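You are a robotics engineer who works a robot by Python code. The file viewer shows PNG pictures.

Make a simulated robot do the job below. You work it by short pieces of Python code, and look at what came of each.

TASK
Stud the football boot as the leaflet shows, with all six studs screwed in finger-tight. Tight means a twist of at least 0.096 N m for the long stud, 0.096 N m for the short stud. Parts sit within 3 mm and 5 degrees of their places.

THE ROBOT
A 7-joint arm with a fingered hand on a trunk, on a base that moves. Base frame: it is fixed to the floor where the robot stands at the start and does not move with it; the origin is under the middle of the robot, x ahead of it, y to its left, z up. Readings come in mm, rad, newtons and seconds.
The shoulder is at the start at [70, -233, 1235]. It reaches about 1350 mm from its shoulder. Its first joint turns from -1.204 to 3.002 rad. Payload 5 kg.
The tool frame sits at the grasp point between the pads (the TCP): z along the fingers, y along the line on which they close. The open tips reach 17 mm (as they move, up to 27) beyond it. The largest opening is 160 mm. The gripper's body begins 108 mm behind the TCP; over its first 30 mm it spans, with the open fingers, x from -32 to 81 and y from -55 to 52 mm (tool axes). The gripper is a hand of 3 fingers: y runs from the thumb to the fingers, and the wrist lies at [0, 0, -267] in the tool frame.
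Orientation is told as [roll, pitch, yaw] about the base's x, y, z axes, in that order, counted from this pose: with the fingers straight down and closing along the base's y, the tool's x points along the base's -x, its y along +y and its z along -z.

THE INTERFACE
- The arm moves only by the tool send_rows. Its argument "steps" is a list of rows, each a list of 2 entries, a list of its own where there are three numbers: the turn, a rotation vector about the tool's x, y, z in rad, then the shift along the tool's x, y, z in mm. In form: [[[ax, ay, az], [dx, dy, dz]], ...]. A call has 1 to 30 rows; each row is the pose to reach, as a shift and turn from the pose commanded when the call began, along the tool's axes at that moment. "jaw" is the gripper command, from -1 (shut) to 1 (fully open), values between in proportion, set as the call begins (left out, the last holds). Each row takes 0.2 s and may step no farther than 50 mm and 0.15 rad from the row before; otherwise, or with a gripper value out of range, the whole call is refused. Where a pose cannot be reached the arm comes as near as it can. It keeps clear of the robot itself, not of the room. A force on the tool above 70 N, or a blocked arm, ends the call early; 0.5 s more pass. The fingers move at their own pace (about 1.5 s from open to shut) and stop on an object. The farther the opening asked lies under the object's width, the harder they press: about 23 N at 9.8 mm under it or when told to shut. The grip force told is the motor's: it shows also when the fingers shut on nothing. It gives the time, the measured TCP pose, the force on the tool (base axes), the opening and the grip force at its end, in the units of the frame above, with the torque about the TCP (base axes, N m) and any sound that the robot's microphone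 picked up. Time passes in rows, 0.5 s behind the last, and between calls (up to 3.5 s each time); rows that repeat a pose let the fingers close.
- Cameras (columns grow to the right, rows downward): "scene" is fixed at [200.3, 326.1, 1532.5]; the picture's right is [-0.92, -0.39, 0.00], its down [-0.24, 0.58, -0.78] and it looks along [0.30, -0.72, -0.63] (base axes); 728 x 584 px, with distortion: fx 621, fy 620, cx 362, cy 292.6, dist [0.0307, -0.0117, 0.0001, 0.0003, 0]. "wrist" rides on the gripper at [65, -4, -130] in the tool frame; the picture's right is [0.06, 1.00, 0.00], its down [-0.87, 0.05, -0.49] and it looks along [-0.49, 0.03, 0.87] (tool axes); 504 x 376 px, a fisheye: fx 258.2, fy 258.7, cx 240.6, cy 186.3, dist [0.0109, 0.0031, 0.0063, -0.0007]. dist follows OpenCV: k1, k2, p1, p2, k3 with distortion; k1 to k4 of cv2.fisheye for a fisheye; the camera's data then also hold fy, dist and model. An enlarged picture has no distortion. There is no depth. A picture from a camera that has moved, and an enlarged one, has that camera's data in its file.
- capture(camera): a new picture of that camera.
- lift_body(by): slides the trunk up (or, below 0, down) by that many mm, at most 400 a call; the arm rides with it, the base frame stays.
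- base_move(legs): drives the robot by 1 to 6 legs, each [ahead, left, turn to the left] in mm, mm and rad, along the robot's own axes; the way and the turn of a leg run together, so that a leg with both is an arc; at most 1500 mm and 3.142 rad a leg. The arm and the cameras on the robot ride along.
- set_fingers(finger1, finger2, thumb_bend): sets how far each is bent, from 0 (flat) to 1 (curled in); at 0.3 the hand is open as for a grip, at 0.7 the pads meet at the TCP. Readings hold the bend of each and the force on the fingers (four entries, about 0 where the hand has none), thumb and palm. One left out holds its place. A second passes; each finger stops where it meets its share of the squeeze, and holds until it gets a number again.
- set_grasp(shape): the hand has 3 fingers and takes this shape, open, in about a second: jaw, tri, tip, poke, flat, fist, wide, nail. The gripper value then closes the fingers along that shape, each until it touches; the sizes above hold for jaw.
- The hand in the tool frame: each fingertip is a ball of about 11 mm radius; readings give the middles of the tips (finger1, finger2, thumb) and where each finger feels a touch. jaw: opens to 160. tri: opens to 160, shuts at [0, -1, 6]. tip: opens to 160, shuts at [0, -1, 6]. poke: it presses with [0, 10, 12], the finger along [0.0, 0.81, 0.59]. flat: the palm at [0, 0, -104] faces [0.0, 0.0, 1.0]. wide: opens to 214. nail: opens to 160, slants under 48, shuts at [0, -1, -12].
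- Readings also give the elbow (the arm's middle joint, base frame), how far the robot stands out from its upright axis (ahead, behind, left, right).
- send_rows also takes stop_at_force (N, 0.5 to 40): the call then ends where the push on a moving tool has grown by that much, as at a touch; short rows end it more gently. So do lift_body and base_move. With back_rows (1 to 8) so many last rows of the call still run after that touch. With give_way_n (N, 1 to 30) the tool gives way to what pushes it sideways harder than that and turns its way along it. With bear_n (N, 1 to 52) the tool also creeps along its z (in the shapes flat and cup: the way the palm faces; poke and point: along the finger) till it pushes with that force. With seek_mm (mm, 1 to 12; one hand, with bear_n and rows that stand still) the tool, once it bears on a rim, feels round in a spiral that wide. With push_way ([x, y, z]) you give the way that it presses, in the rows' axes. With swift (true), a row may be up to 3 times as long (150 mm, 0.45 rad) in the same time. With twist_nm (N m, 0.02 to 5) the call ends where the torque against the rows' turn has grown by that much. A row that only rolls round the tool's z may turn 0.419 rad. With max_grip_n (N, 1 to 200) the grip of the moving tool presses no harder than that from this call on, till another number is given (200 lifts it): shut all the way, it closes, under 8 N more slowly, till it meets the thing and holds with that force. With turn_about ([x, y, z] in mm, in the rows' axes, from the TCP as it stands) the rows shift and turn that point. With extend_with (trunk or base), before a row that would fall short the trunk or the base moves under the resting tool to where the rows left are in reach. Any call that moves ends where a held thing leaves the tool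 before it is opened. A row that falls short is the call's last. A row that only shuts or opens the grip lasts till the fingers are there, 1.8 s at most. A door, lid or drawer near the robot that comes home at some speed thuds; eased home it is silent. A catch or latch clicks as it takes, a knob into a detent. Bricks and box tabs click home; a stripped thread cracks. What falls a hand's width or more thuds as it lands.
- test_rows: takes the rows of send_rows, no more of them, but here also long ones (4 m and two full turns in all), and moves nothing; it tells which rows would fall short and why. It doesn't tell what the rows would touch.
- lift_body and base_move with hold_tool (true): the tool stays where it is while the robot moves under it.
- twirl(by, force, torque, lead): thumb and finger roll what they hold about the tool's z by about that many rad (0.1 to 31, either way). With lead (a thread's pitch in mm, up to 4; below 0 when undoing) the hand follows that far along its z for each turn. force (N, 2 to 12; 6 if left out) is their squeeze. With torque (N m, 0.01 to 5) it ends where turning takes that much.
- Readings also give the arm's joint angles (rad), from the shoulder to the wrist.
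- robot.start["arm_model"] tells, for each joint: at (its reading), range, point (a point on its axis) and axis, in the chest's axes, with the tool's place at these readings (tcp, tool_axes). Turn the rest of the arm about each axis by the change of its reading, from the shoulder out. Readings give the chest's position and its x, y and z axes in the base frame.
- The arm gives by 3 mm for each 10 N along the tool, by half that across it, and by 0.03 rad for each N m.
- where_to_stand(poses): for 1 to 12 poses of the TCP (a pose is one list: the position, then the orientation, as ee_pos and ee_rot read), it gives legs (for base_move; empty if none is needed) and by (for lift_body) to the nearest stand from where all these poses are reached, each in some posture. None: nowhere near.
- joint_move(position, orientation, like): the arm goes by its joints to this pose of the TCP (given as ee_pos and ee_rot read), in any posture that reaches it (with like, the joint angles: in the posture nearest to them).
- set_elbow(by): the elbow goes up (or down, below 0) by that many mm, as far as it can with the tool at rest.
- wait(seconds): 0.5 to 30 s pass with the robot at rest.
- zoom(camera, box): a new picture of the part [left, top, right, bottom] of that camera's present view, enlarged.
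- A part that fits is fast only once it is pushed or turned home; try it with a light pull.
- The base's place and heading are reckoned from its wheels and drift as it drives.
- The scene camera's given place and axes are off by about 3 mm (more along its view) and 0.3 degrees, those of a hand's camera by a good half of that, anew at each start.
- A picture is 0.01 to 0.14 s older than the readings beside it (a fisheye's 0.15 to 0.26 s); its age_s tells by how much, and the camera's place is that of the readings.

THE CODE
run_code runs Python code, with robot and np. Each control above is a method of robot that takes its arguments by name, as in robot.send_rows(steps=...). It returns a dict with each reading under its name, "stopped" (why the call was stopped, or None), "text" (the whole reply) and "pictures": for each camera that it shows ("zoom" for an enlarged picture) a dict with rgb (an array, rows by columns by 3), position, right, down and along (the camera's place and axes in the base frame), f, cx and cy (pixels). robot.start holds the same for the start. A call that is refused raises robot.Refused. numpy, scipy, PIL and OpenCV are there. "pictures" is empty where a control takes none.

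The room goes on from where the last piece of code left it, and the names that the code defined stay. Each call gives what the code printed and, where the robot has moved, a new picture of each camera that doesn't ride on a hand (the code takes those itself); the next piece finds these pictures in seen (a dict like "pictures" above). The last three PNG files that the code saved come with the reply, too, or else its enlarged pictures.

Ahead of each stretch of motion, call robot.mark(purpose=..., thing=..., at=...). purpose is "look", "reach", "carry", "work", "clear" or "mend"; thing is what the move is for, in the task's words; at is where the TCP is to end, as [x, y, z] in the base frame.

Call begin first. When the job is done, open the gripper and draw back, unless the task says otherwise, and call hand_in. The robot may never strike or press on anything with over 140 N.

Request:
begin()

```text
The code runs in /workdir/runs/start0.
t: 0.0
ee_pos: [746.3, -291.2, 1239.2]
ee_rot: [0.001, 0.002, 0.0]
wrist_force: [1.0, 0.7, -0.9]
ft_torque: [-0.02, 0.0, -0.01]
opening: 159.9
finger_force: 0.1
shape: jaw
bend: [0.3, 0.3, 0.3]
finger forces: [0.1, 0.1, 0.0, 0.1, 0.0, 0.1]
fingertips: [[14.5, 89.2, 6.8], [-15.3, 89.7, 7.5], [0.4, -91.4, 5.7]]
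joint angles: [-0.602, 2.56, 0.817, 1.714, -1.361, 0.735, 0.904]
elbow: [368.7, -517.0, 1623.0]
trunk travel left (down, up): [-625.0, 315.0]
robot x, y, heading: [0.5, 2.2, 0.001]
stands out: [812.0, 280.0, 280.0, 626.0]
chest position: [4.7, -4.9, 1234.9]
chest axes: [[1.0, 0.0, -0.004], [0.0, 1.0, 0.0039], [0.004, -0.0039, 1.0]]
at 0 s; pictures: scene
```

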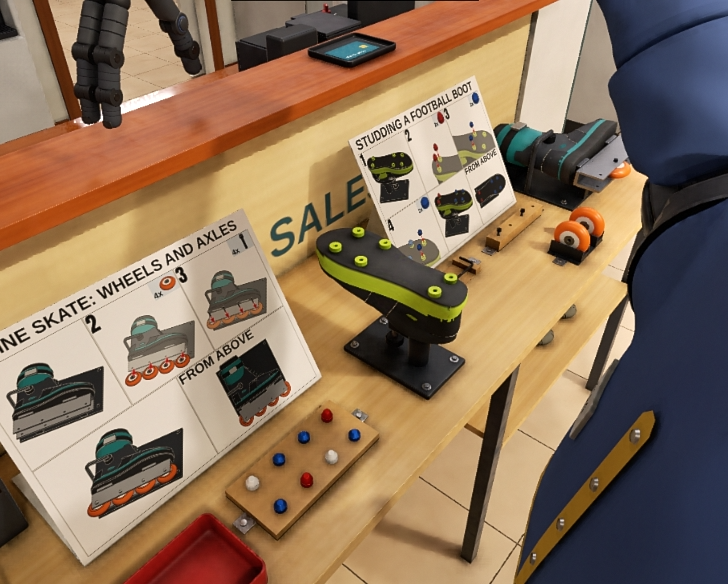

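```python
from PIL import Image
import json
print({k:v for k,v in robot.start.items() if k not in('pictures','text')})
def sv(p,name):
    Image.fromarray(np.asarray(p['rgb']).astype(np.uint8)).save(name)
Z={}
for n,b in [('leaf',[340,70,530,270]),('boot',[300,200,490,400]),('studs',[215,390,395,550])]:
    r=robot.zoom(camera='scene',box=b)
    p=r['pictures']['zoom']; Z[n]=p; sv(p,n+'.png'); print(n,{k:v for k,v in p.items() if k!='rgb'},p['rgb'].shape)
```

```text
{'stopped': None, 't': 0.0, 'ee_pos': [746.3, -291.2, 1239.2], 'ee_rot': [0.001, 0.002, 0.0], 'wrist_force': [1.0, 0.7, -0.9], 'ft_torque': [-0.02, 0.0, -0.01], 'opening': 159.9, 'finger_force': 0.1, 'shape': 'jaw', 'bend': [0.3, 0.3, 0.3], 'finger forces': [0.1, 0.1, 0.0, 0.1, 0.0, 0.1], 'fingertips': [[14.5, 89.2, 6.8], [-15.3, 89.7, 7.5], [0.4, -91.4, 5.7]], 'joint angles': [-0.602, 2.56, 0.817, 1.714, -1.361, 0.735, 0.904], 'elbow': [368.7, -517.0, 1623.0], 'trunk travel left (down, up)': [-625.0, 315.0], 'robot x, y, heading': [0.5, 2.2, 0.001], 'stands out': [812.0, 280.0, 280.0, 626.0], 'chest position': [4.7, -4.9, 1234.9], 'chest axes': [[1.0, 0.0, -0.004], [0.0, 1.0, 0.0039], [0.004, -0.0039, 1.0]], 'arm_model': {'at': [-0.60179, 2.56075, 0.81751, 1.71304, -1.36083, 0.73531, 0.90408], 'range': [[-1.15192, 2.96706], [-0.40143, 2.56563], [-2.56563, 2.56563], [0.03491, 2.51327], [-1.46608, 1.46608], [-2.00713, 2.00713], [-3.00197, 3.00197]], 'point': [[65.1, -140.4, 1.4], [65.1, -228.4, 1.7], [144.3, -320.3, 118.5], [359.1, -512.0, 388.9], [684.6, -240.3, 349.0], [734.8, -279.9, 279.7], [735.1, -280.3, 224.7]], 'axis': [[0.0, -1.0, 0.0039], [-0.8266, 0.0022, 0.5628], [0.4706, -0.5459, 0.6932], [-0.3917, 0.5747, 0.7185], [0.5779, -0.454, 0.6782], [0.6186, 0.7857, -0.0012], [0.0071, -0.0071, -0.9999]],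 'slides': [False, False, False, False, False, False, False], 'tcp': [736.6, -281.8, 13.0], 'tool_axes': [[-1.0, 0.0002, -0.0071], [0.0003, 1.0, -0.0071], [0.0071, -0.0071, -0.9999]]}}
leaf {'position': array([ 200.3,  326.1, 1532.5]), 'right': array([-0.9215, -0.3884,  0.    ]), 'down': array([-0.2431,  0.5766, -0.78  ]), 'along': array([ 0.303 , -0.7188, -0.6257]), 'f': 1809.1, 'cx': 151.8, 'cy': 647.0, 'age_s': 0.041} (581, 728, 3)
boot {'position': array([ 200.3,  326.1, 1532.5]), 'right': array([-0.9215, -0.3884,  0.    ]), 'down': array([-0.2431,  0.5766, -0.78  ]), 'along': array([ 0.303 , -0.7188, -0.6257]), 'f': 1803.3, 'cx': 268.3, 'cy': 269.0, 'age_s': 0.041} (581, 728, 3)
studs {'position': array([ 200.3,  326.1, 1532.5]), 'right': array([-0.9215, -0.3884,  0.    ]), 'down': array([-0.2431,  0.5766, -0.78  ]), 'along': array([ 0.303 , -0.7188, -0.6257]), 'f': 2267.0, 'cx': 571.6, 'cy': -355.3, 'age_s': 0.041} (581, 728, 3)
at 0 s; pictures: leaf.png, boot.png, studs.png
```

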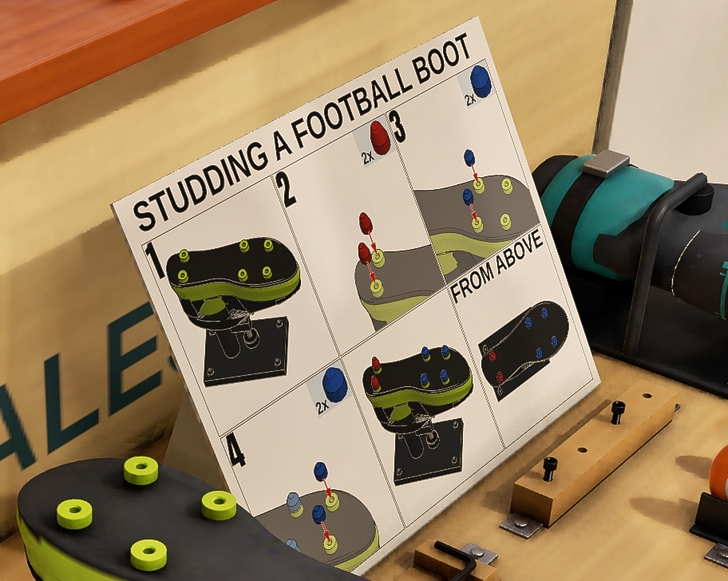

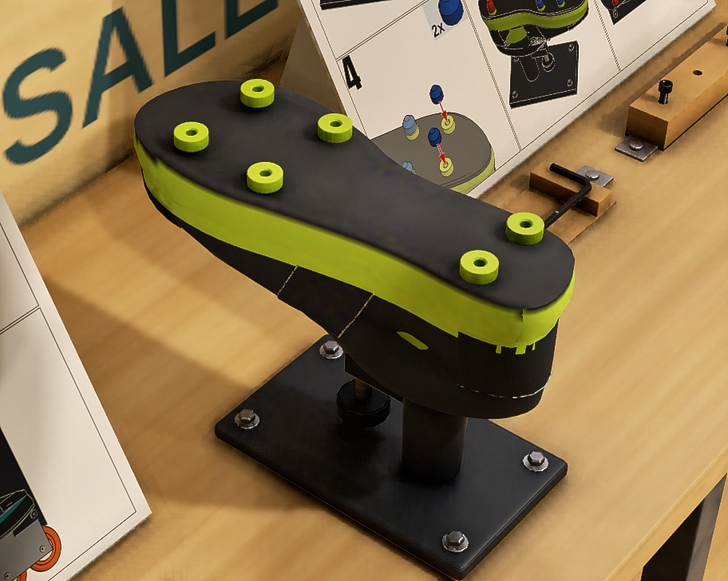

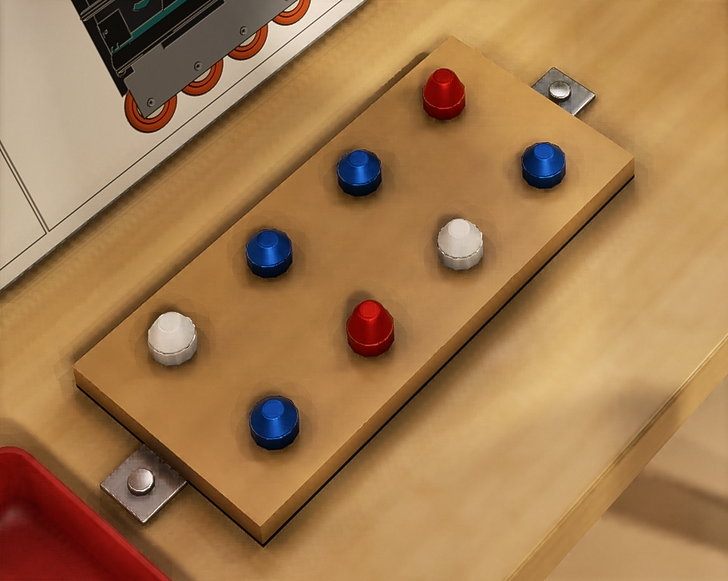

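```python
for n,b in [('l1',[400,80,500,180]),('l2',[380,170,520,265])]:
    r=robot.zoom(camera='scene',box=b)
    p=r['pictures']['zoom']; Z[n]=p; sv(p,n+'.png')
r=robot.capture(camera='wrist'); W0=r['pictures']['wrist']; sv(W0,'w0.png'); print({k:v for k,v in W0.items() if k!='rgb'})
print(r['text'])
print({k:v for k,v in robot.start['pictures']['scene'].items() if k!='rgb'})
```

```text
{'position': array([ 681.2, -295.1, 1369.1]), 'right': array([-6.190e-02,  9.981e-01,  3.000e-04]), 'down': array([0.869 , 0.0538, 0.4919]), 'along': array([ 0.4909,  0.0306, -0.8706]), 'f': 258.2, 'cx': 240.6, 'cy': 186.3, 'fy': 258.7, 'dist': array([ 0.0109,  0.0031,  0.0063, -0.0007]), 'model': 'fisheye', 'age_s': 0.213}
taken
{'position': array([ 200.3,  326.1, 1532.5]), 'right': array([-0.9215, -0.3884,  0.    ]), 'down': array([-0.2431,  0.5766, -0.78  ]), 'along': array([ 0.303 , -0.7188, -0.6257]), 'f': 621.0, 'cx': 362.0, 'cy': 292.6, 'fy': 620.0, 'dist': array([ 0.0307, -0.0117,  0.0001,  0.0003,  0.    ]), 'model': 'radial', 'age_s': 0.041}
at 0 s; pictures: l1.png, l2.png, w0.png
```

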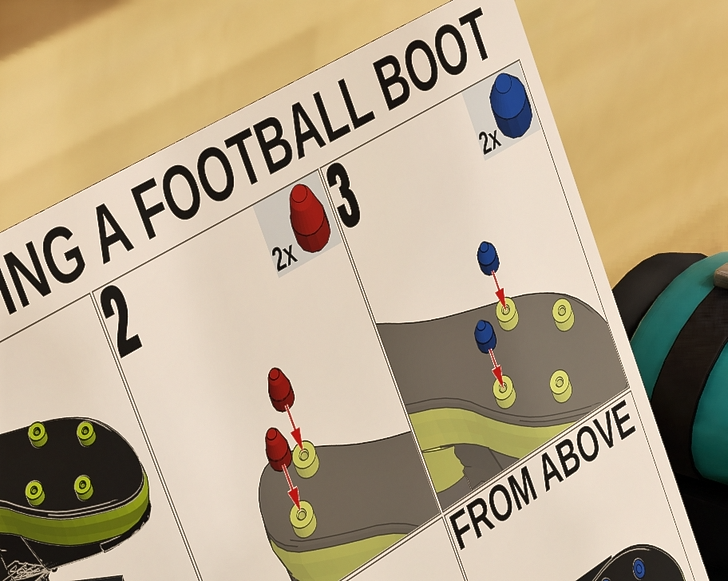

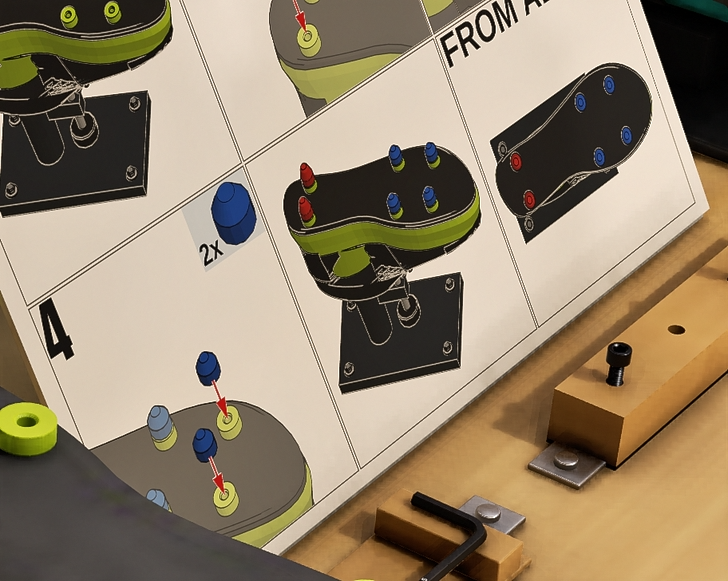

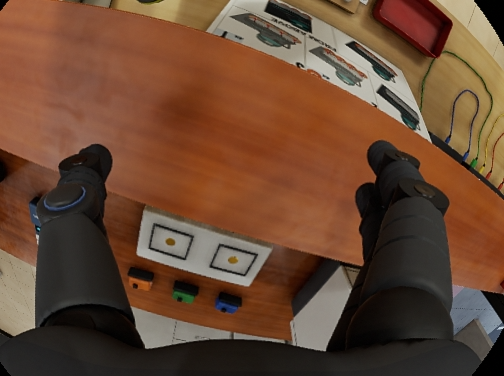

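```python
import cv2
from scipy.spatial.transform import Rotation as Rot
np.set_printoptions(precision=2,suppress=True,linewidth=150)
def camR(p):
    M=np.array([p['right'],p['down'],p['along']],float).T
    U,_,Vt=np.linalg.svd(M); return U@Vt
def ray(p,u,v):
    f=p['f'];fy=p.get('fy',f); m=p.get('model',None)
    K=np.array([[f,0,p['cx']],[0,fy,p['cy']],[0,0,1.]])
    pt=np.array([[[u,v]]],float)
    if m=='fisheye': x,y=cv2.fisheye.undistortPoints(pt,K,np.array(p['dist'],float))[0,0]
    elif m=='radial': x,y=cv2.undistortPoints(pt,K,np.array(p['dist'],float))[0,0]
    else: x,y=(u-p['cx'])/f,(v-p['cy'])/fy
    d=camR(p)@np.array([x,y,1.]); return np.array(p['position'],float),d/np.linalg.norm(d)
def proj(p,P):
    c=camR(p).T@(np.array(P,float)-np.array(p['position'],float))
    f=p['f'];fy=p.get('fy',f); m=p.get('model',None)
    K=np.array([[f,0,p['cx']],[0,fy,p['cy']],[0,0,1.]])
    if m=='fisheye': return cv2.fisheye.projectPoints(c.reshape(1,1,3),np.zeros(3),np.zeros(3),K,np.array(p['dist'],float))[0].ravel()
    if m=='radial': return cv2.projectPoints(c.reshape(1,1,3),np.zeros(3),np.zeros(3),K,np.array(p['dist'],float))[0].ravel()
    return np.array([f*c[0]/c[2]+p['cx'],fy*c[1]/c[2]+p['cy']])
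def onz(p,u,v,z):
    o,d=ray(p,u,v); return o+d*(z-o[2])/d[2]
def tri(rays):
    A=np.zeros((3,3));b=np.zeros(3)
    for o,d in rays:
        M=np.eye(3)-np.outer(d,d);A+=M;b+=M@o
    P=np.linalg.solve(A,b)
    return P,[float(np.linalg.norm(np.cross(P-o,d))) for o,d in rays]
S0=robot.start['pictures']['scene']
print(onz(S0,468,560,0))
def zm(cam,b,name=None):
    p=robot.zoom(camera=cam,box=[float(x) for x in b])['pictures']['zoom']
    if name: sv(p,name+'.png'); Z[name]=p
    return p
p=zm('wrist',[290,0,460,127],'wz0');print({k:v for k,v in p.items() if k!='rgb'},p['rgb'].shape)
p=zm('scene',[100,460,280,584],'sz0')
p=zm('scene',[0,180,340,580],'sz1')
```

```text
[ 268.19 -531.91   -0.  ]
{'position': array([ 681.2, -295.1, 1369.1]), 'right': array([-0.06,  1.  ,  0.  ]), 'down': array([0.87, 0.05, 0.49]), 'along': array([ 0.49,  0.03, -0.87]), 'f': 403.6, 'cx': -79.7, 'cy': 546.7, 'age_s': 0.213} (504, 504, 3)
at 0 s; pictures: wz0.png, sz0.png, sz1.png
```

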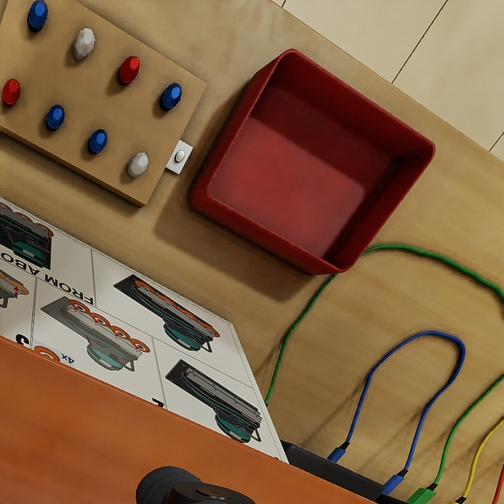

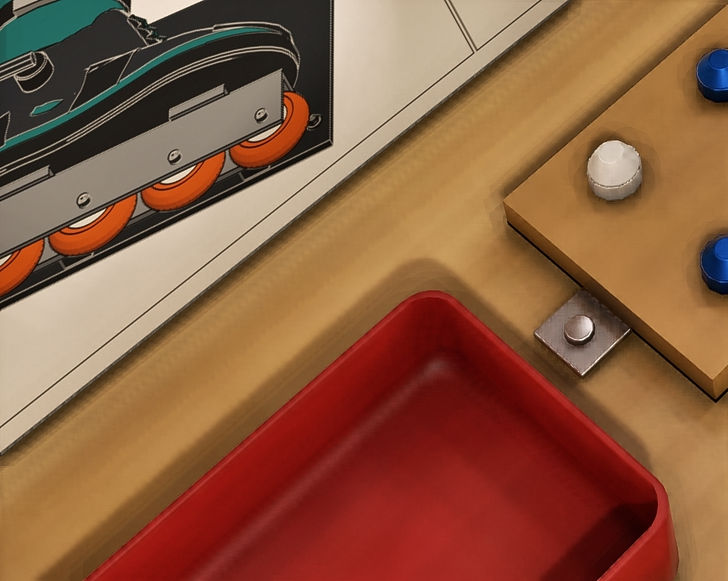

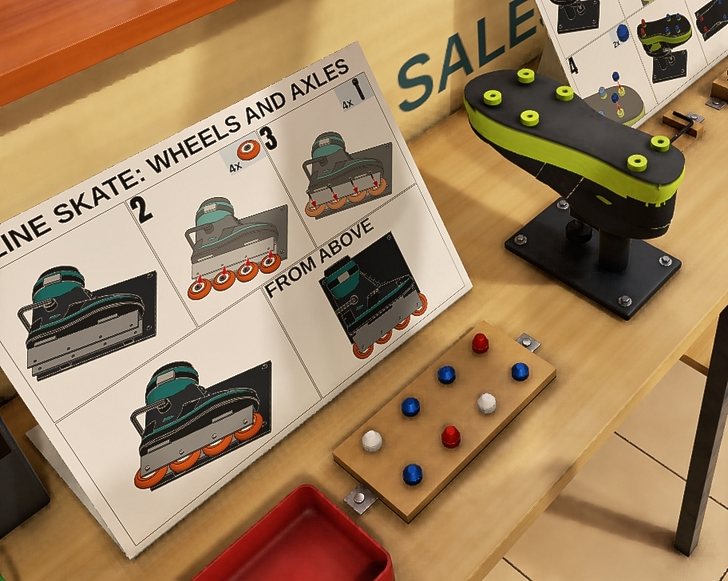

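```python
for n,b in [('wz1',[270,0,350,30]),('wz2',[130,0,330,30])]:
    try:
        p=zm('wrist',b,n);print({k:v for k,v in p.items() if k!='rgb'},p['rgb'].shape)
    except Exception as e: print(e)
try:
    p=zm('wrist',[150,-90,350,30],'wz3');print({k:v for k,v in p.items() if k!='rgb'},p['rgb'].shape)
except Exception as e: print(e)
```

```text
{'position': array([ 681.2, -295.1, 1369.1]), 'right': array([-0.06,  1.  ,  0.  ]), 'down': array([0.87, 0.05, 0.49]), 'along': array([ 0.49,  0.03, -0.87]), 'f': 1198.7, 'cx': -156.1, 'cy': 1225.9, 'age_s': 0.213} (504, 504, 3)
{'position': array([ 681.2, -295.1, 1369.1]), 'right': array([-0.06,  1.  ,  0.  ]), 'down': array([0.87, 0.05, 0.49]), 'along': array([ 0.49,  0.03, -0.87]), 'f': 506.1, 'cx': 281.9, 'cy': 662.8, 'age_s': 0.213} (504, 504, 3)
-90.0 is not a number from 0 to 376
at 0 s; pictures: wz1.png, wz2.png
```

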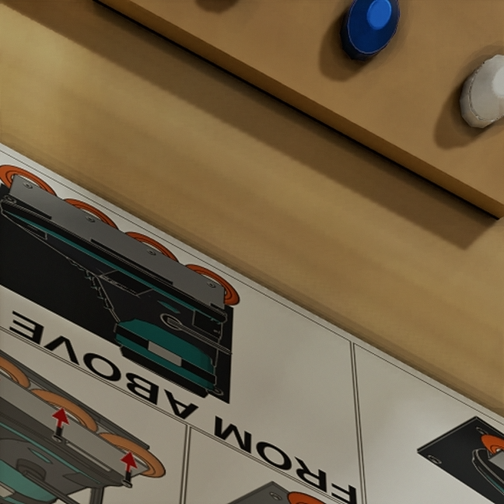

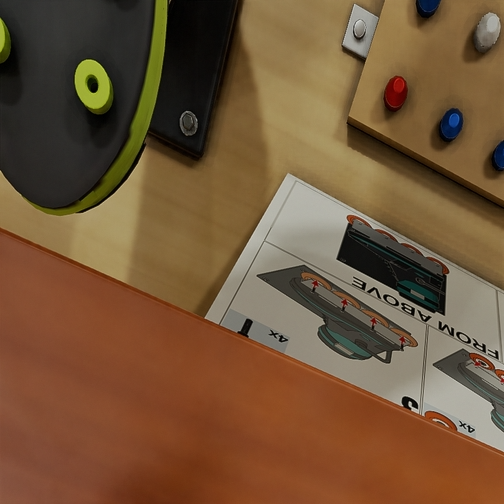

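```python
pairs={'r1':((443,76),(12,86)),'b1':((359,159),(57,113)),'b2':((268,238),(99,137)),'w1':((171,321),(141,160)),
'b3':((543,151),(39,8)),'w2':((459,227),(86,37)),'r2':((370,308),(131,63)),'b4':((274,410),(174,90))}
for k,(a,b) in pairs.items():
    print(k,*tri([ray(Z['studs'],*a),ray(Z['wz0'],*b)]))
print('toe',*tri([ray(Z['boot'],191,131),ray(Z['wz2'],92,83)]))
print('bolt',*tri([ray(Z['boot'],247,416),ray(Z['wz2'],188,121)]))
print('tab',*tri([ray(Z['studs'],560,88),ray(Z['wz2'],360,27)]))
print('board corner',*tri([ray(Z['studs'],75,367),ray(Z['wz0'],146,199)]))
print('leaflet corner',*tri([ray(S0,321,378),ray(Z['wz2'],289,174)]))
```

```text
r1 [ 484.42 -218.18  817.  ] [2.189616024961795, 2.189616024961909]
b1 [ 498.49 -170.11  812.62] [2.1947156291122614, 2.1947156291121814]
b2 [ 513.15 -123.49  812.1 ] [2.7153613539330057, 2.7153613539330315]
w1 [527.71 -76.05 813.32] [2.617051390523356, 2.617051390523436]
b3 [ 432.91 -201.87  813.14] [2.2335099561116536, 2.233509956111612]
w2 [ 447.82 -155.16  813.91] [2.1880776427743576, 2.1880776427744046]
r2 [ 462.08 -108.72  815.11] [2.50560994801569, 2.505609948015733]
b4 [475.62 -59.77 810.86] [2.837964414840311, 2.8379644148403234]
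toe [ 551.95 -403.86  980.22] [1.5844765346725054, 1.5844765346726803]
bolt [ 509.74 -379.63  804.93] [1.614458469737227, 1.6144584697373017]
tab [ 446.41 -248.86  793.34] [1.5211616656994749, 1.5211616656994527]
board corner [555.54 -53.65 799.08] [3.9760257427233046, 3.9760257427232886]
leaflet corner [ 532.98 -296.75  790.8 ] [2.3172755859873204, 2.3172755859874257]
at 0 s; pictures: none, as the robot has not moved
```

```python
p=zm('scene',[290,395,380,467],'sa');print(p['f'])
p=zm('scene',[260,450,350,522],'sb');print(p['f'])
p=zm('scene',[405,260,475,316],'sc');print(p['f'])
for n,(u,v) in dict(tL=(191,131),tR=(257,88),bL=(265,172),bR=(335,123),hL=(479,263),hR=(525,224)).items():
    print(n,onz(Z['boot'],u,v,980))
```

```text
5026.2
5035.2
6438.9
tL [ 552.74 -402.31  980.  ]
tR [ 536.53 -455.29  980.  ]
bL [ 501.02 -382.86  980.  ]
bR [ 483.7  -439.77  980.  ]
hL [ 374.19 -353.15  980.  ]
hR [ 362.4  -392.45  980.  ]
at 0 s; pictures: sa.png, sb.png, sc.png
```

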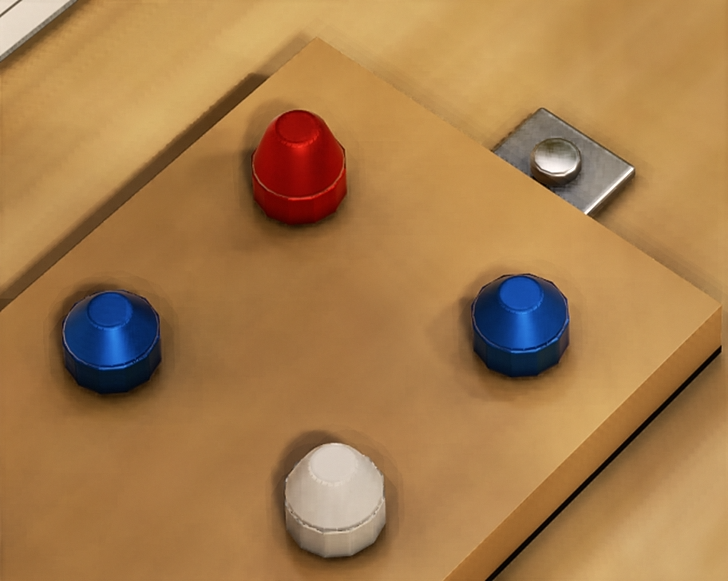

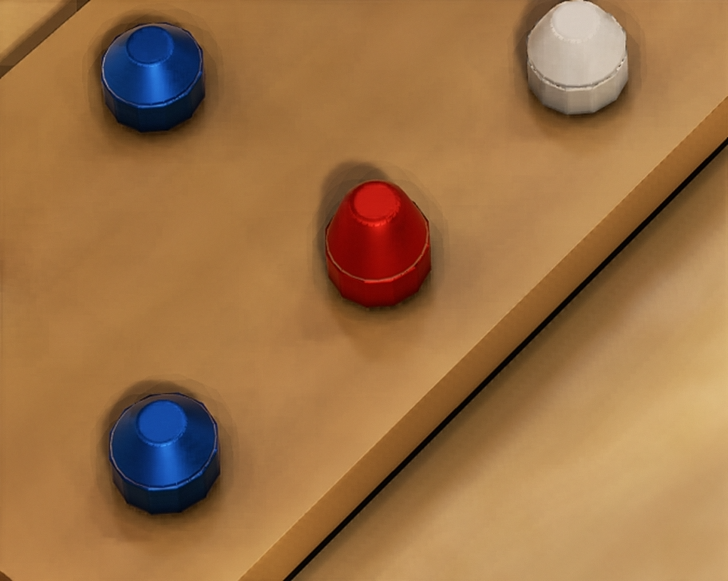

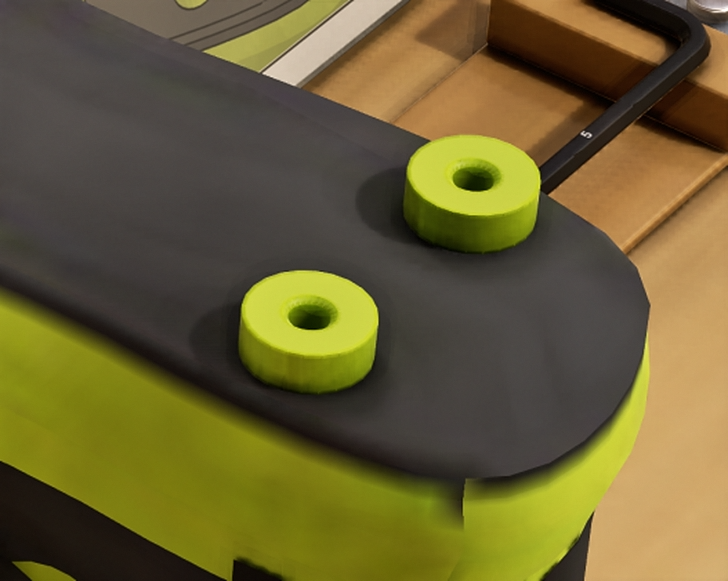

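```python
np.set_printoptions(precision=3,suppress=True,linewidth=150)
# counter front edge (top) from two views: intersect two planes
def plane(p,a,b):
    o,d1=ray(p,*a);_,d2=ray(p,*b);n=np.cross(d1,d2);return o,n/np.linalg.norm(n)
o2,n2=plane(Z['wz2'],(0,230),(504,455))
for uv in [(0,222),(200,139),(400,55),(0,250),(200,168),(400,72)]:
    o,d=ray(S0,*uv);t=((o2-o)@n2)/(d@n2);print(uv,o+t*d)
for uv in [(243,208),(0,329),(348,143),(472,76)]:
    print(uv,[onz(S0,*uv,z) for z in (1000,1030)])
for yaw in (0,-0.3,0.4,-0.8):
    poses=[[[484,-218,817],[0,0,yaw]],[[476,-60,817],[0,0,yaw]],[[374,-353,1030],[0,0,yaw]],[[362,-392,1030],[0,0,yaw]],[[552,-402,1000],[0,0,yaw]],[[536,-455,1000],[0,0,yaw]]]
    try:
        r=robot.where_to_stand(poses=[a+b for a,b in poses]);print(yaw,r['text'])
    except Exception as e: print(e)
```

```text
(0, 222) [ 756.974  -34.768 1185.657]
(200, 139) [ 680.494 -279.688 1187.3  ]
(400, 55) [ 555.404 -680.23  1189.485]
(0, 250) [ 759.459  -24.012 1156.792]
(200, 168) [ 682.016 -271.205 1150.121]
(400, 72) [ 554.391 -680.72  1161.169]
(243, 208) [array([ 725.591, -415.081, 1000.   ]), array([ 695.997, -373.325, 1030.   ])]
(0, 329) [array([ 852.091,  -39.473, 1000.   ]), array([ 815.37 ,  -18.877, 1030.   ])]
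(348, 143) [array([ 665.241, -706.392, 1000.   ]), array([ 639.047, -648.224, 1030.   ])]
(472, 76) [array([  538.449, -1158.099,  1000.   ]), array([  519.399, -1074.482,  1030.   ])]
0 legs: []
by: -200.0
-0.3 legs: []
by: -200.0
0.4 legs: []
by: -200.0
-0.8 legs: []
by: -200.0
at 0 s; pictures: scene
```

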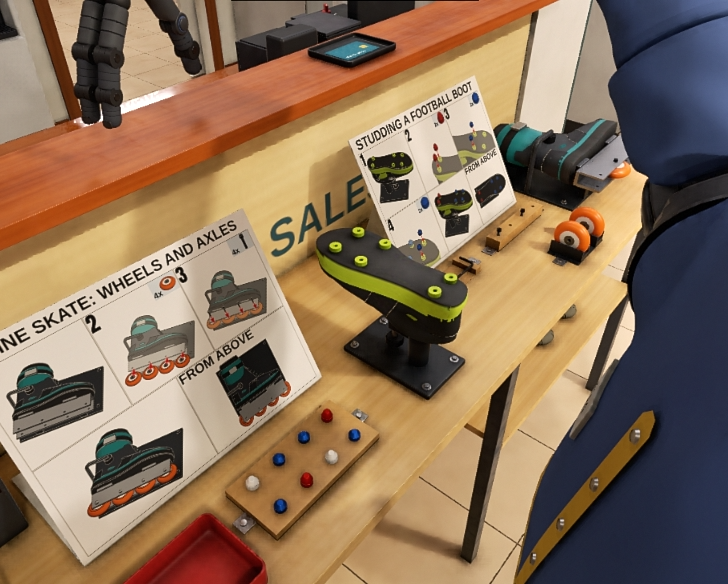

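```python
from scipy.optimize import least_squares
AM=robot.start['arm_model']
q0=np.array(AM['at']);rng=np.array(AM['range']);PT=np.array(AM['point']);AX=np.array(AM['axis']);AX/=np.linalg.norm(AX,axis=1)[:,None]
R0=np.diag([-1.,1,-1])
def Rof(rpy): return Rot.from_euler('xyz',rpy).as_matrix()@R0
def fk(q):
    R=np.eye(3);t=np.zeros(3);pts=[]
    for i in range(7):
        pts.append(R@PT[i]+t)
        Ri=Rot.from_rotvec(AX[i]*(q[i]-q0[i])).as_matrix()
        t=t+R@(PT[i]-Ri@PT[i]);R=R@Ri
    return R@np.array(AM['tcp'])+t,R@np.array(AM['tool_axes']).T,pts
CH=np.array(robot.start['chest position'])
def ik(P,yaw,dz,qs,dx=0):
    Rt=Rof([0,0,yaw]);c=CH+[dx,0,dz]
    def f(q):
        p,R,_=fk(q)
        m=np.minimum(q-rng[:,0],rng[:,1]-q)
        return np.r_[(p+c-P),300*Rot.from_matrix(R@Rt.T).as_rotvec(),0.1*(q-qs),0.1/(m+0.1)]
    s=least_squares(f,np.clip(qs,rng[:,0]+1e-3,rng[:,1]-1e-3),bounds=(rng[:,0],rng[:,1]))
    q=s.x;return q,np.linalg.norm(s.fun[:6]),np.minimum(q-rng[:,0],rng[:,1]-q).min(),fk(q)[2][3]+c
for dz in (0,-100,-200,-300,-400):
  for dx in (0,-120):
    print('dz',dz,'dx',dx)
    for P in ([484,-218,817],[476,-60,817],[362,-392,1030],[552,-402,1000]):
        q,e,m,el=ik(np.array(P,float),-0.3,dz,q0,dx);print('  ',P,q.round(2),round(e,1),round(m,2),el.round())
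```

```text
dz 0 dx 0
   [484, -218, 817] [-1.07  2.49  0.71  2.44 -0.92 -0.11  1.87] 0.0 0.07 [ 486. -556. 1437.]
   [476, -60, 817] [-1.15  2.57  0.92  2.43 -0.89 -0.07  2.01] 62.9 0.0 [ 524. -513. 1417.]
   [362, -392, 1030] [-0.07  2.57 -0.17  2.51 -0.59  0.49  1.38] 52.8 0.0 [ 137. -543. 1702.]
   [552, -402, 1000] [-0.48  2.22  0.42  2.28 -1.07  0.33  1.39] 0.0 0.23 [ 261. -669. 1536.]
dz 0 dx -120
   [484, -218, 817] [-1.09  2.51  0.74  2.19 -0.92  0.04  1.7 ] 0.0 0.05 [ 377. -543. 1432.]
   [476, -60, 817] [-1.15  2.57  0.91  2.22 -0.88  0.03  1.85] 64.6 0.0 [ 404. -513. 1417.]
   [362, -392, 1030] [-0.29  2.2   0.35  2.43 -1.08  0.37  1.46] 0.0 0.08 [  81. -678. 1555.]
   [552, -402, 1000] [-0.69  2.3   0.57  2.01 -1.1   0.38  1.28] 0.0 0.26 [ 223. -636. 1520.]
dz -100 dx 0
   [484, -218, 817] [-0.92  2.41  0.85  2.49 -1.05  0.1   1.91] 0.0 0.02 [ 430. -588. 1383.]
   [476, -60, 817] [-1.15  2.57  1.2   2.45 -1.14  0.11  2.14] 31.9 0.0 [ 522. -509. 1326.]
   [362, -392, 1030] [ 0.18  2.57 -0.08  2.51 -0.75  0.71  1.39] 30.4 0.0 [  19. -540. 1606.]
   [552, -402, 1000] [-0.3   2.28  0.42  2.24 -1.13  0.52  1.35] 0.0 0.27 [ 214. -650. 1487.]
dz -100 dx -120
   [484, -218, 817] [-0.98  2.44  0.87  2.22 -1.07  0.18  1.71] 0.0 0.12 [ 335. -571. 1370.]
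   [476, -60, 817] [-1.15  2.57  1.15  2.22 -1.13  0.16  1.91] 33.6 0.0 [ 403. -510. 1325.]
   [362, -392, 1030] [-0.12  2.26  0.36  2.38 -1.14  0.59  1.41] 0.0 0.14 [  26. -655. 1501.]
   [552, -402, 1000] [-0.55  2.35  0.57  1.97 -1.17  0.54  1.24] 0.0 0.22 [ 188. -619. 1470.]
dz -200 dx 0
   [484, -218, 817] [-0.74  2.37  0.93  2.49 -1.11  0.34  1.91] 0.0 0.02 [ 369. -603. 1337.]
   [476, -60, 817] [-1.15  2.57  1.48  2.44 -1.35  0.33  2.2 ] 14.2 0.0 [ 519. -507. 1236.]
   [362, -392, 1030] [ 0.31  2.33  0.26  2.48 -1.2   0.89  1.36] 0.0 0.03 [ -18. -634. 1422.]
   [552, -402, 1000] [-0.18  2.35  0.43  2.16 -1.2   0.71  1.27] 0.0 0.22 [ 172. -622. 1431.]
dz -200 dx -120
   [484, -218, 817] [-0.85  2.42  0.95  2.22 -1.17  0.36  1.7 ] 0.0 0.15 [ 294. -581. 1315.]
   [476, -60, 817] [-1.15  2.57  1.38  2.19 -1.35  0.31  1.92] 17.2 0.0 [ 401. -507. 1233.]
   [362, -392, 1030] [ 0.    2.35  0.38  2.28 -1.21  0.79  1.31] 0.0 0.22 [ -18. -623. 1442.]
   [552, -402, 1000] [-0.43  2.41  0.56  1.89 -1.25  0.69  1.16] 0.0 0.15 [ 157. -592. 1418.]
dz -300 dx 0
   [484, -218, 817] [-0.55  2.36  0.97  2.44 -1.15  0.57  1.87] 0.0 0.07 [ 307. -605. 1286.]
   [476, -60, 817] [-1.    2.57  1.56  2.39 -1.39  0.54  2.17] 7.5 0.0 [ 483. -506. 1204.]
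   [362, -392, 1030] [ 0.35  2.44  0.3   2.32 -1.32  1.07  1.18] 0.0 0.12 [ -50. -584. 1361.]
   [552, -402, 1000] [-0.09  2.44  0.43  2.04 -1.3   0.87  1.14] 0.0 0.13 [ 142. -582. 1372.]
dz -300 dx -120
   [484, -218, 817] [-0.69  2.43  0.97  2.18 -1.23  0.54  1.66] 0.0 0.14 [ 249. -576. 1268.]
   [476, -60, 817] [-1.07  2.57  1.5   2.14 -1.47  0.46  1.88] 15.3 0.0 [ 381. -507. 1173.]
   [362, -392, 1030] [ 0.07  2.45  0.4   2.13 -1.31  0.96  1.15] 0.0 0.11 [ -49. -578. 1381.]
   [552, -402, 1000] [-0.34  2.5   0.54  1.77 -1.36  0.84  1.02] 0.0 0.07 [ 133. -553. 1362.]
dz -400 dx 0
   [484, -218, 817] [-0.37  2.39  0.96  2.35 -1.2   0.78  1.78] 0.0 0.17 [ 246. -592. 1233.]
   [476, -60, 817] [-0.82  2.57  1.55  2.29 -1.4   0.73  2.08] 5.3 0.0 [ 427. -506. 1176.]
   [362, -392, 1030] [ 0.36  2.57  0.31  2.15 -1.47  1.19  0.93] 10.2 0.0 [ -68. -528. 1296.]
   [552, -402, 1000] [-0.05  2.56  0.42  1.87 -1.44  1.02  0.93] 0.0 0.01 [ 124. -527. 1313.]
dz -400 dx -120
   [484, -218, 817] [-0.54  2.47  0.96  2.09 -1.29  0.71  1.57] 0.0 0.1 [ 204. -558. 1220.]
   [476, -60, 817] [-0.89  2.57  1.47  2.07 -1.47  0.62  1.82] 21.7 0.0 [ 333. -506. 1146.]
   [362, -392, 1030] [ 0.1   2.57  0.39  1.96 -1.47  1.09  0.92] 5.2 0.0 [ -67. -525. 1318.]
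   [552, -402, 1000] [-0.27  2.57  0.53  1.64 -1.47  0.94  0.87] 14.3 0.0 [ 110. -521. 1293.]
at 0 s; pictures: none, as the robot has not moved
```

```python
def ik2(P,yaw,dz,qs,dx=0,dy=0,th=0):
    Rb=Rot.from_euler('z',th).as_matrix()
    Pl=Rb.T@(np.array(P,float)-[dx,dy,0])
    Rt=Rof([0,0,yaw-th]);c=CH+[0,0,dz]
    def f(q):
        p,R,_=fk(q)
        m=np.minimum(q-rng[:,0],rng[:,1]-q)
        return np.r_[(p+c-Pl),300*Rot.from_matrix(R@Rt.T).as_rotvec(),0.02*(q-qs),0.1/(m+0.1)]
    s=least_squares(f,np.clip(qs,rng[:,0]+1e-2,rng[:,1]-1e-2),bounds=(rng[:,0],rng[:,1]),max_nfev=40)
    q=s.x;return q,np.linalg.norm(s.fun[:6]),np.minimum(q-rng[:,0],rng[:,1]-q).min(),Rb@(fk(q)[2][3]+c)+[dx,dy,0]
T=[[476,-60,817],[476,-60,900],[433,-202,817],[362,-392,1030],[374,-353,1000],[536,-455,1030]]
qs=np.array([-0.5,2.35,0.7,2.2,-1.15,0.5,1.5])
for (dx,dy,th) in [(-100,100,0),(-120,150,0),(0,150,0),(-100,0,0.3),(-100,0,0.45),(-150,50,0.3),(0,0,0.3),(0,0,0.5),(-60,80,0.2)]:
  for dz in (-100,-200):
    rs=[ik2(P,-0.3,dz,qs,dx,dy,th) for P in T]
    print(dx,dy,th,dz,[ (round(r[1]),round(r[2],2)) for r in rs])
```

```text
-100 100 0 -100 [(0, np.float64(0.06)), (0, np.float64(0.09)), (0, np.float64(0.14)), (0, np.float64(0.2)), (0, np.float64(0.16)), (0, np.float64(0.26))]
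-100 100 0 -200 [(0, np.float64(0.09)), (0, np.float64(0.09)), (0, np.float64(0.14)), (0, np.float64(0.2)), (0, np.float64(0.24)), (0, np.float64(0.17))]
-120 150 0 -100 [(0, np.float64(0.11)), (0, np.float64(0.14)), (0, np.float64(0.2)), (0, np.float64(0.29)), (0, np.float64(0.25)), (0, np.float64(0.27))]
-120 150 0 -200 [(0, np.float64(0.14)), (0, np.float64(0.14)), (0, np.float64(0.2)), (0, np.float64(0.2)), (0, np.float64(0.23)), (0, np.float64(0.16))]
0 150 0 -100 [(0, np.float64(0.0)), (0, np.float64(0.0)), (16, np.float64(0.0)), (0, np.float64(0.1)), (0, np.float64(0.04)), (0, np.float64(0.28))]
0 150 0 -200 [(0, np.float64(0.0)), (0, np.float64(0.04)), (17, np.float64(0.0)), (0, np.float64(0.17)), (0, np.float64(0.13)), (0, np.float64(0.19))]
-100 0 0.3 -100 [(0, np.float64(0.13)), (0, np.float64(0.12)), (5, np.float64(0.0)), (0, np.float64(0.0)), (12, np.float64(0.0)), (0, np.float64(0.28))]
-100 0 0.3 -200 [(0, np.float64(0.13)), (0, np.float64(0.16)), (6, np.float64(0.0)), (0, np.float64(0.11)), (0, np.float64(0.06)), (0, np.float64(0.18))]
-100 0 0.45 -100 [(0, np.float64(0.05)), (0, np.float64(0.05)), (26, np.float64(0.0)), (7, np.float64(0.0)), (23, np.float64(0.0)), (0, np.float64(0.24))]
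-100 0 0.45 -200 [(0, np.float64(0.05)), (0, np.float64(0.09)), (27, np.float64(0.0)), (0, np.float64(0.08)), (0, np.float64(0.03)), (0, np.float64(0.14))]
-150 50 0.3 -100 [(0, np.float64(0.21)), (0, np.float64(0.21)), (0, np.float64(0.1)), (0, np.float64(0.15)), (0, np.float64(0.11)), (0, np.float64(0.28))]
-150 50 0.3 -200 [(0, np.float64(0.21)), (0, np.float64(0.22)), (0, np.float64(0.1)), (0, np.float64(0.15)), (0, np.float64(0.2)), (0, np.float64(0.18))]
0 0 0.3 -100 [(26, np.float64(0.0)), (28, np.float64(0.0)), (79, np.float64(0.0)), (57, np.float64(0.0)), (77, np.float64(0.0)), (0, np.float64(0.21))]
0 0 0.3 -200 [(27, np.float64(0.0)), (13, np.float64(0.0)), (81, np.float64(0.0)), (13, np.float64(0.0)), (37, np.float64(0.0)), (0, np.float64(0.16))]
0 0 0.5 -100 [(60, np.float64(0.0)), (63, np.float64(0.0)), (105, np.float64(0.0)), (61, np.float64(0.0)), (85, np.float64(0.0)), (0, np.float64(0.15))]
0 0 0.5 -200 [(62, np.float64(0.0)), (46, np.float64(0.0)), (108, np.float64(0.0)), (36, np.float64(0.0)), (45, np.float64(0.0)), (0, np.float64(0.06))]
-60 80 0.2 -100 [(0, np.float64(0.05)), (0, np.float64(0.05)), (15, np.float64(0.0)), (0, np.float64(0.05)), (0, np.float64(0.0)), (0, np.float64(0.28))]
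-60 80 0.2 -200 [(0, np.float64(0.05)), (0, np.float64(0.09)), (15, np.float64(0.0)), (0, np.float64(0.14)), (0, np.float64(0.09)), (0, np.float64(0.18))]
at 0 s; pictures: none, as the robot has not moved
```

```python
last=None
def show(r,extra=()):
    global last
    last=r
    print({k:r.get(k) for k in ('t','stopped','ee_pos','ee_rot','wrist_force','ft_torque','opening','finger_force','fingertips','joint angles')+tuple(extra)})
robot.mark(purpose='reach',thing='first long (red) stud',at=[616,-141,1239])
r=robot.base_move(legs=[[-130,150,0]]);show(r);print(r['text'])
r=robot.set_grasp(shape='tip');show(r);print(r['text'])
W1=robot.capture(camera='wrist')['pictures']['wrist'];sv(W1,'w1.png');last1=r
```

```text
{'t': 2.2, 'stopped': None, 'ee_pos': [615.2, -143.4, 1238.5], 'ee_rot': [0.003, 0.002, 0.002], 'wrist_force': [0.2, 0.0, -0.1], 'ft_torque': [0.04, 0.02, 0.0], 'opening': 160.0, 'finger_force': 0.1, 'fingertips': [[15.1, 89.6, 6.5], [-15.2, 89.5, 6.1], [0.4, -91.4, 5.7]], 'joint angles': [-0.602, 2.56, 0.817, 1.71, -1.361, 0.737, 0.902]}
t: 2.2
ee_pos: [615.2, -143.4, 1238.5]
ee_rot: [0.003, 0.002, 0.002]
wrist_force: [0.2, 0.0, -0.1]
ft_torque: [0.04, 0.02, 0.0]
opening: 160.0
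finger_force: 0.1
shape: jaw
bend: [0.3, 0.3, 0.3]
finger forces: [0.0, 0.0, 0.0, 0.0, 0.0, 0.1]
fingertips: [[15.1, 89.6, 6.5], [-15.2, 89.5, 6.1], [0.4, -91.4, 5.7]]
joint angles: [-0.602, 2.56, 0.817, 1.71, -1.361, 0.737, 0.902]
elbow: [234.1, -371.3, 1620.5]
trunk travel left (down, up): [-625.0, 315.0]
robot x, y, heading: [-131.9, 150.0, -0.001]
stands out: [813.0, 280.0, 280.0, 626.0]
chest position: [-126.2, 142.6, 1234.3]
chest axes: [[1.0, 0.0019, -0.0041], [-0.0019, 1.0, 0.004], [0.0041, -0.004, 1.0]]
{'t': 3.1, 'stopped': None, 'ee_pos': [614.9, -143.2, 1238.9], 'ee_rot': [0.003, 0.002, 0.002], 'wrist_force': [0.8, 0.2, 0.6], 'ft_torque': [-0.01, -0.01, -0.03], 'opening': 160.0, 'finger_force': 0.0, 'fingertips': [[15.1, 89.6, 6.5], [-15.2, 89.5, 6.1], [0.4, -91.4, 5.7]], 'joint angles': [-0.602, 2.56, 0.817, 1.712, -1.361, 0.737, 0.902]}
t: 3.1
ee_pos: [614.9, -143.2, 1238.9]
ee_rot: [0.003, 0.002, 0.002]
wrist_force: [0.8, 0.2, 0.6]
ft_torque: [-0.01, -0.01, -0.03]
opening: 160.0
finger_force: 0.0
shape: tip
bend: [0.3, 0.3, 0.3]
finger forces: [0.0, 0.1, 0.0, 0.0, 0.0, 0.0]
fingertips: [[15.1, 89.6, 6.5], [-15.2, 89.5, 6.1], [0.4, -91.4, 5.7]]
joint angles: [-0.602, 2.56, 0.817, 1.712, -1.361, 0.737, 0.902]
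elbow: [234.1, -371.3, 1620.5]
trunk travel left (down, up): [-625.0, 315.0]
robot x, y, heading: [-131.8, 149.8, -0.001]
stands out: [812.0, 280.0, 280.0, 626.0]
chest position: [-126.2, 142.6, 1234.4]
chest axes: [[1.0, 0.0019, -0.004], [-0.0019, 1.0, 0.0039], [0.004, -0.0039, 1.0]]
at 3 s; pictures: scene, w1.png
```

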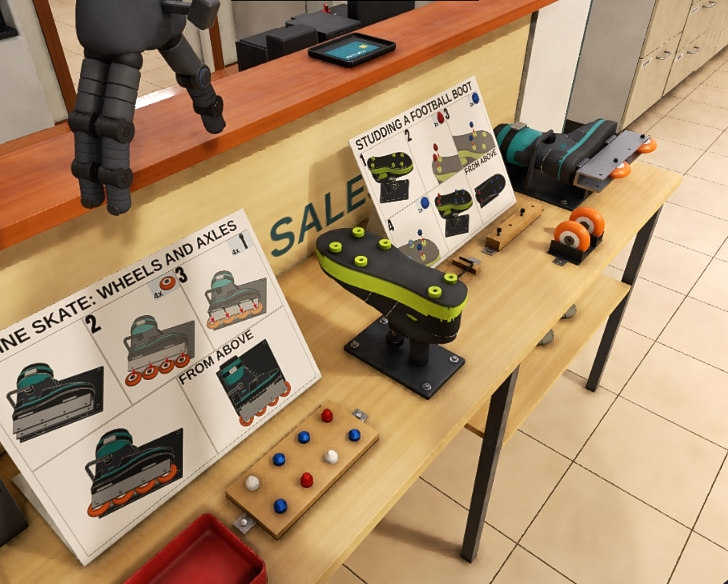

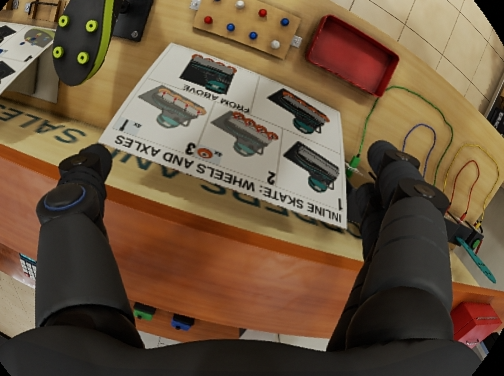

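```python
zm('wrist',[195,0,300,60],'A_board');zm('wrist',[45,0,125,80],'A_boot')
def pose(r=None):
    r=r or last
    return np.array(r['ee_pos'],float),Rof(r['ee_rot'])
def rows_for(pts,P0=None,Rs=None):
    if P0 is None: P0,Rs=pose()
    return [[[float(x) for x in Rot.from_matrix(Rs.T@R).as_rotvec()],[float(x) for x in Rs.T@(np.array(P)-P0)]] for P,R in pts]
def line(Pa,Ra,Pb,Rb,step=35,rstep=0.12,ease=True):
    Pa=np.array(Pa,float);Pb=np.array(Pb,float)
    rv=Rot.from_matrix(Ra.T@Rb).as_rotvec()
    n=max(1,int(np.ceil(max(np.linalg.norm(Pb-Pa)/step,np.linalg.norm(rv)/rstep))))
    return [(Pa+(Pb-Pa)*s,Ra@Rot.from_rotvec(rv*s).as_matrix()) for s in np.arange(1,n+1)/n]
YAW=1.5;RW=Rof([0,0,YAW])
P,R=pose()
pts=line(P,R,[484,-218,1190],RW)
print(len(pts));print(robot.test_rows(steps=rows_for(pts))['text'])
```

```text
13
every row is in reach
fingertips at the last pose, as now bent (base frame): [[393.0, -225.0, 1185.0], [395.0, -195.0, 1185.0], [575.0, -223.0, 1186.0]]
at 3 s; pictures: scene, A_board.png, A_boot.png
```

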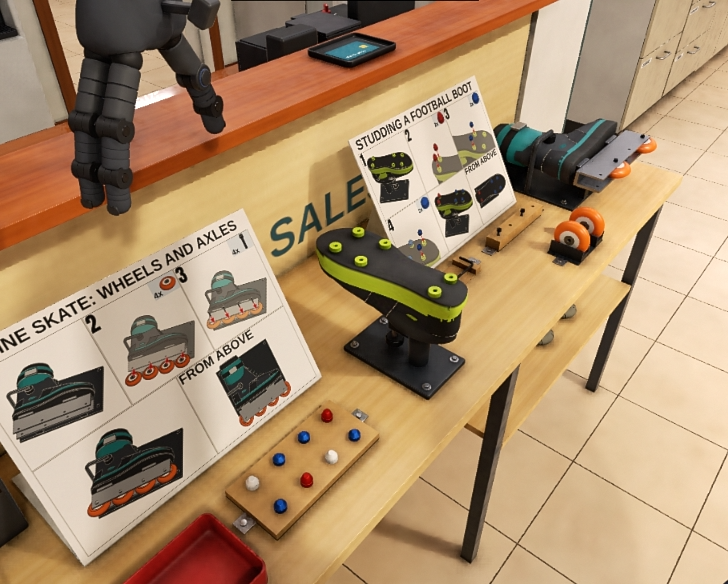

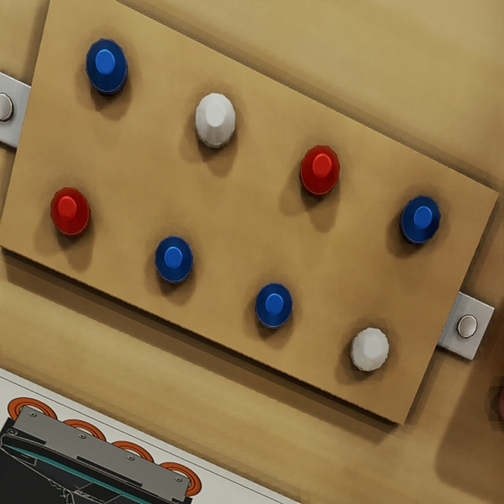

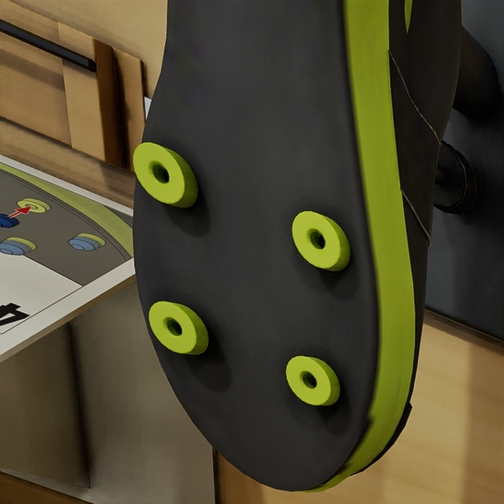

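```python
def jaw_for(o): return float(o/80.-1)
robot.mark(purpose='reach',thing='first long (red) stud',at=[484,-218,1040])
r=robot.send_rows(steps=rows_for(pts),jaw=jaw_for(32));show(r)
zm('wrist',[170,20,330,140],'B_board')
r=robot.lift_body(by=-150);show(r,('elbow','bend'))
W2=robot.capture(camera='wrist')['pictures']['wrist'];sv(W2,'w2.png')
```

```text
{'t': 6.9, 'stopped': None, 'ee_pos': [483.2, -215.2, 1190.3], 'ee_rot': [-0.005, 0.004, 1.495], 'wrist_force': [0.2, 0.0, -0.7], 'ft_torque': [-0.04, 0.0, 0.02], 'opening': 30.6, 'finger_force': 0.0, 'fingertips': [[14.8, 25.6, 7.8], [-14.9, 25.4, 6.8], [-0.2, -27.7, 5.2]], 'joint angles': [-0.375, 2.37, 0.635, 2.068, -1.262, 0.67, -0.482]}
{'t': 9.3, 'stopped': None, 'ee_pos': [483.5, -214.9, 1040.8], 'ee_rot': [-0.005, 0.004, 1.495], 'wrist_force': [-0.3, -0.9, -1.5], 'ft_torque': [0.02, -0.01, 0.01], 'opening': 30.6, 'finger_force': 0.0, 'fingertips': [[14.8, 25.6, 7.8], [-14.9, 25.4, 6.8], [-0.2, -27.7, 5.2]], 'joint angles': [-0.38, 2.363, 0.642, 2.068, -1.271, 0.667, -0.485], 'elbow': [120.4, -463.1, 1458.2], 'bend': [0.62, 0.62, 0.62]}
at 9 s; pictures: scene, B_board.png, w2.png
```

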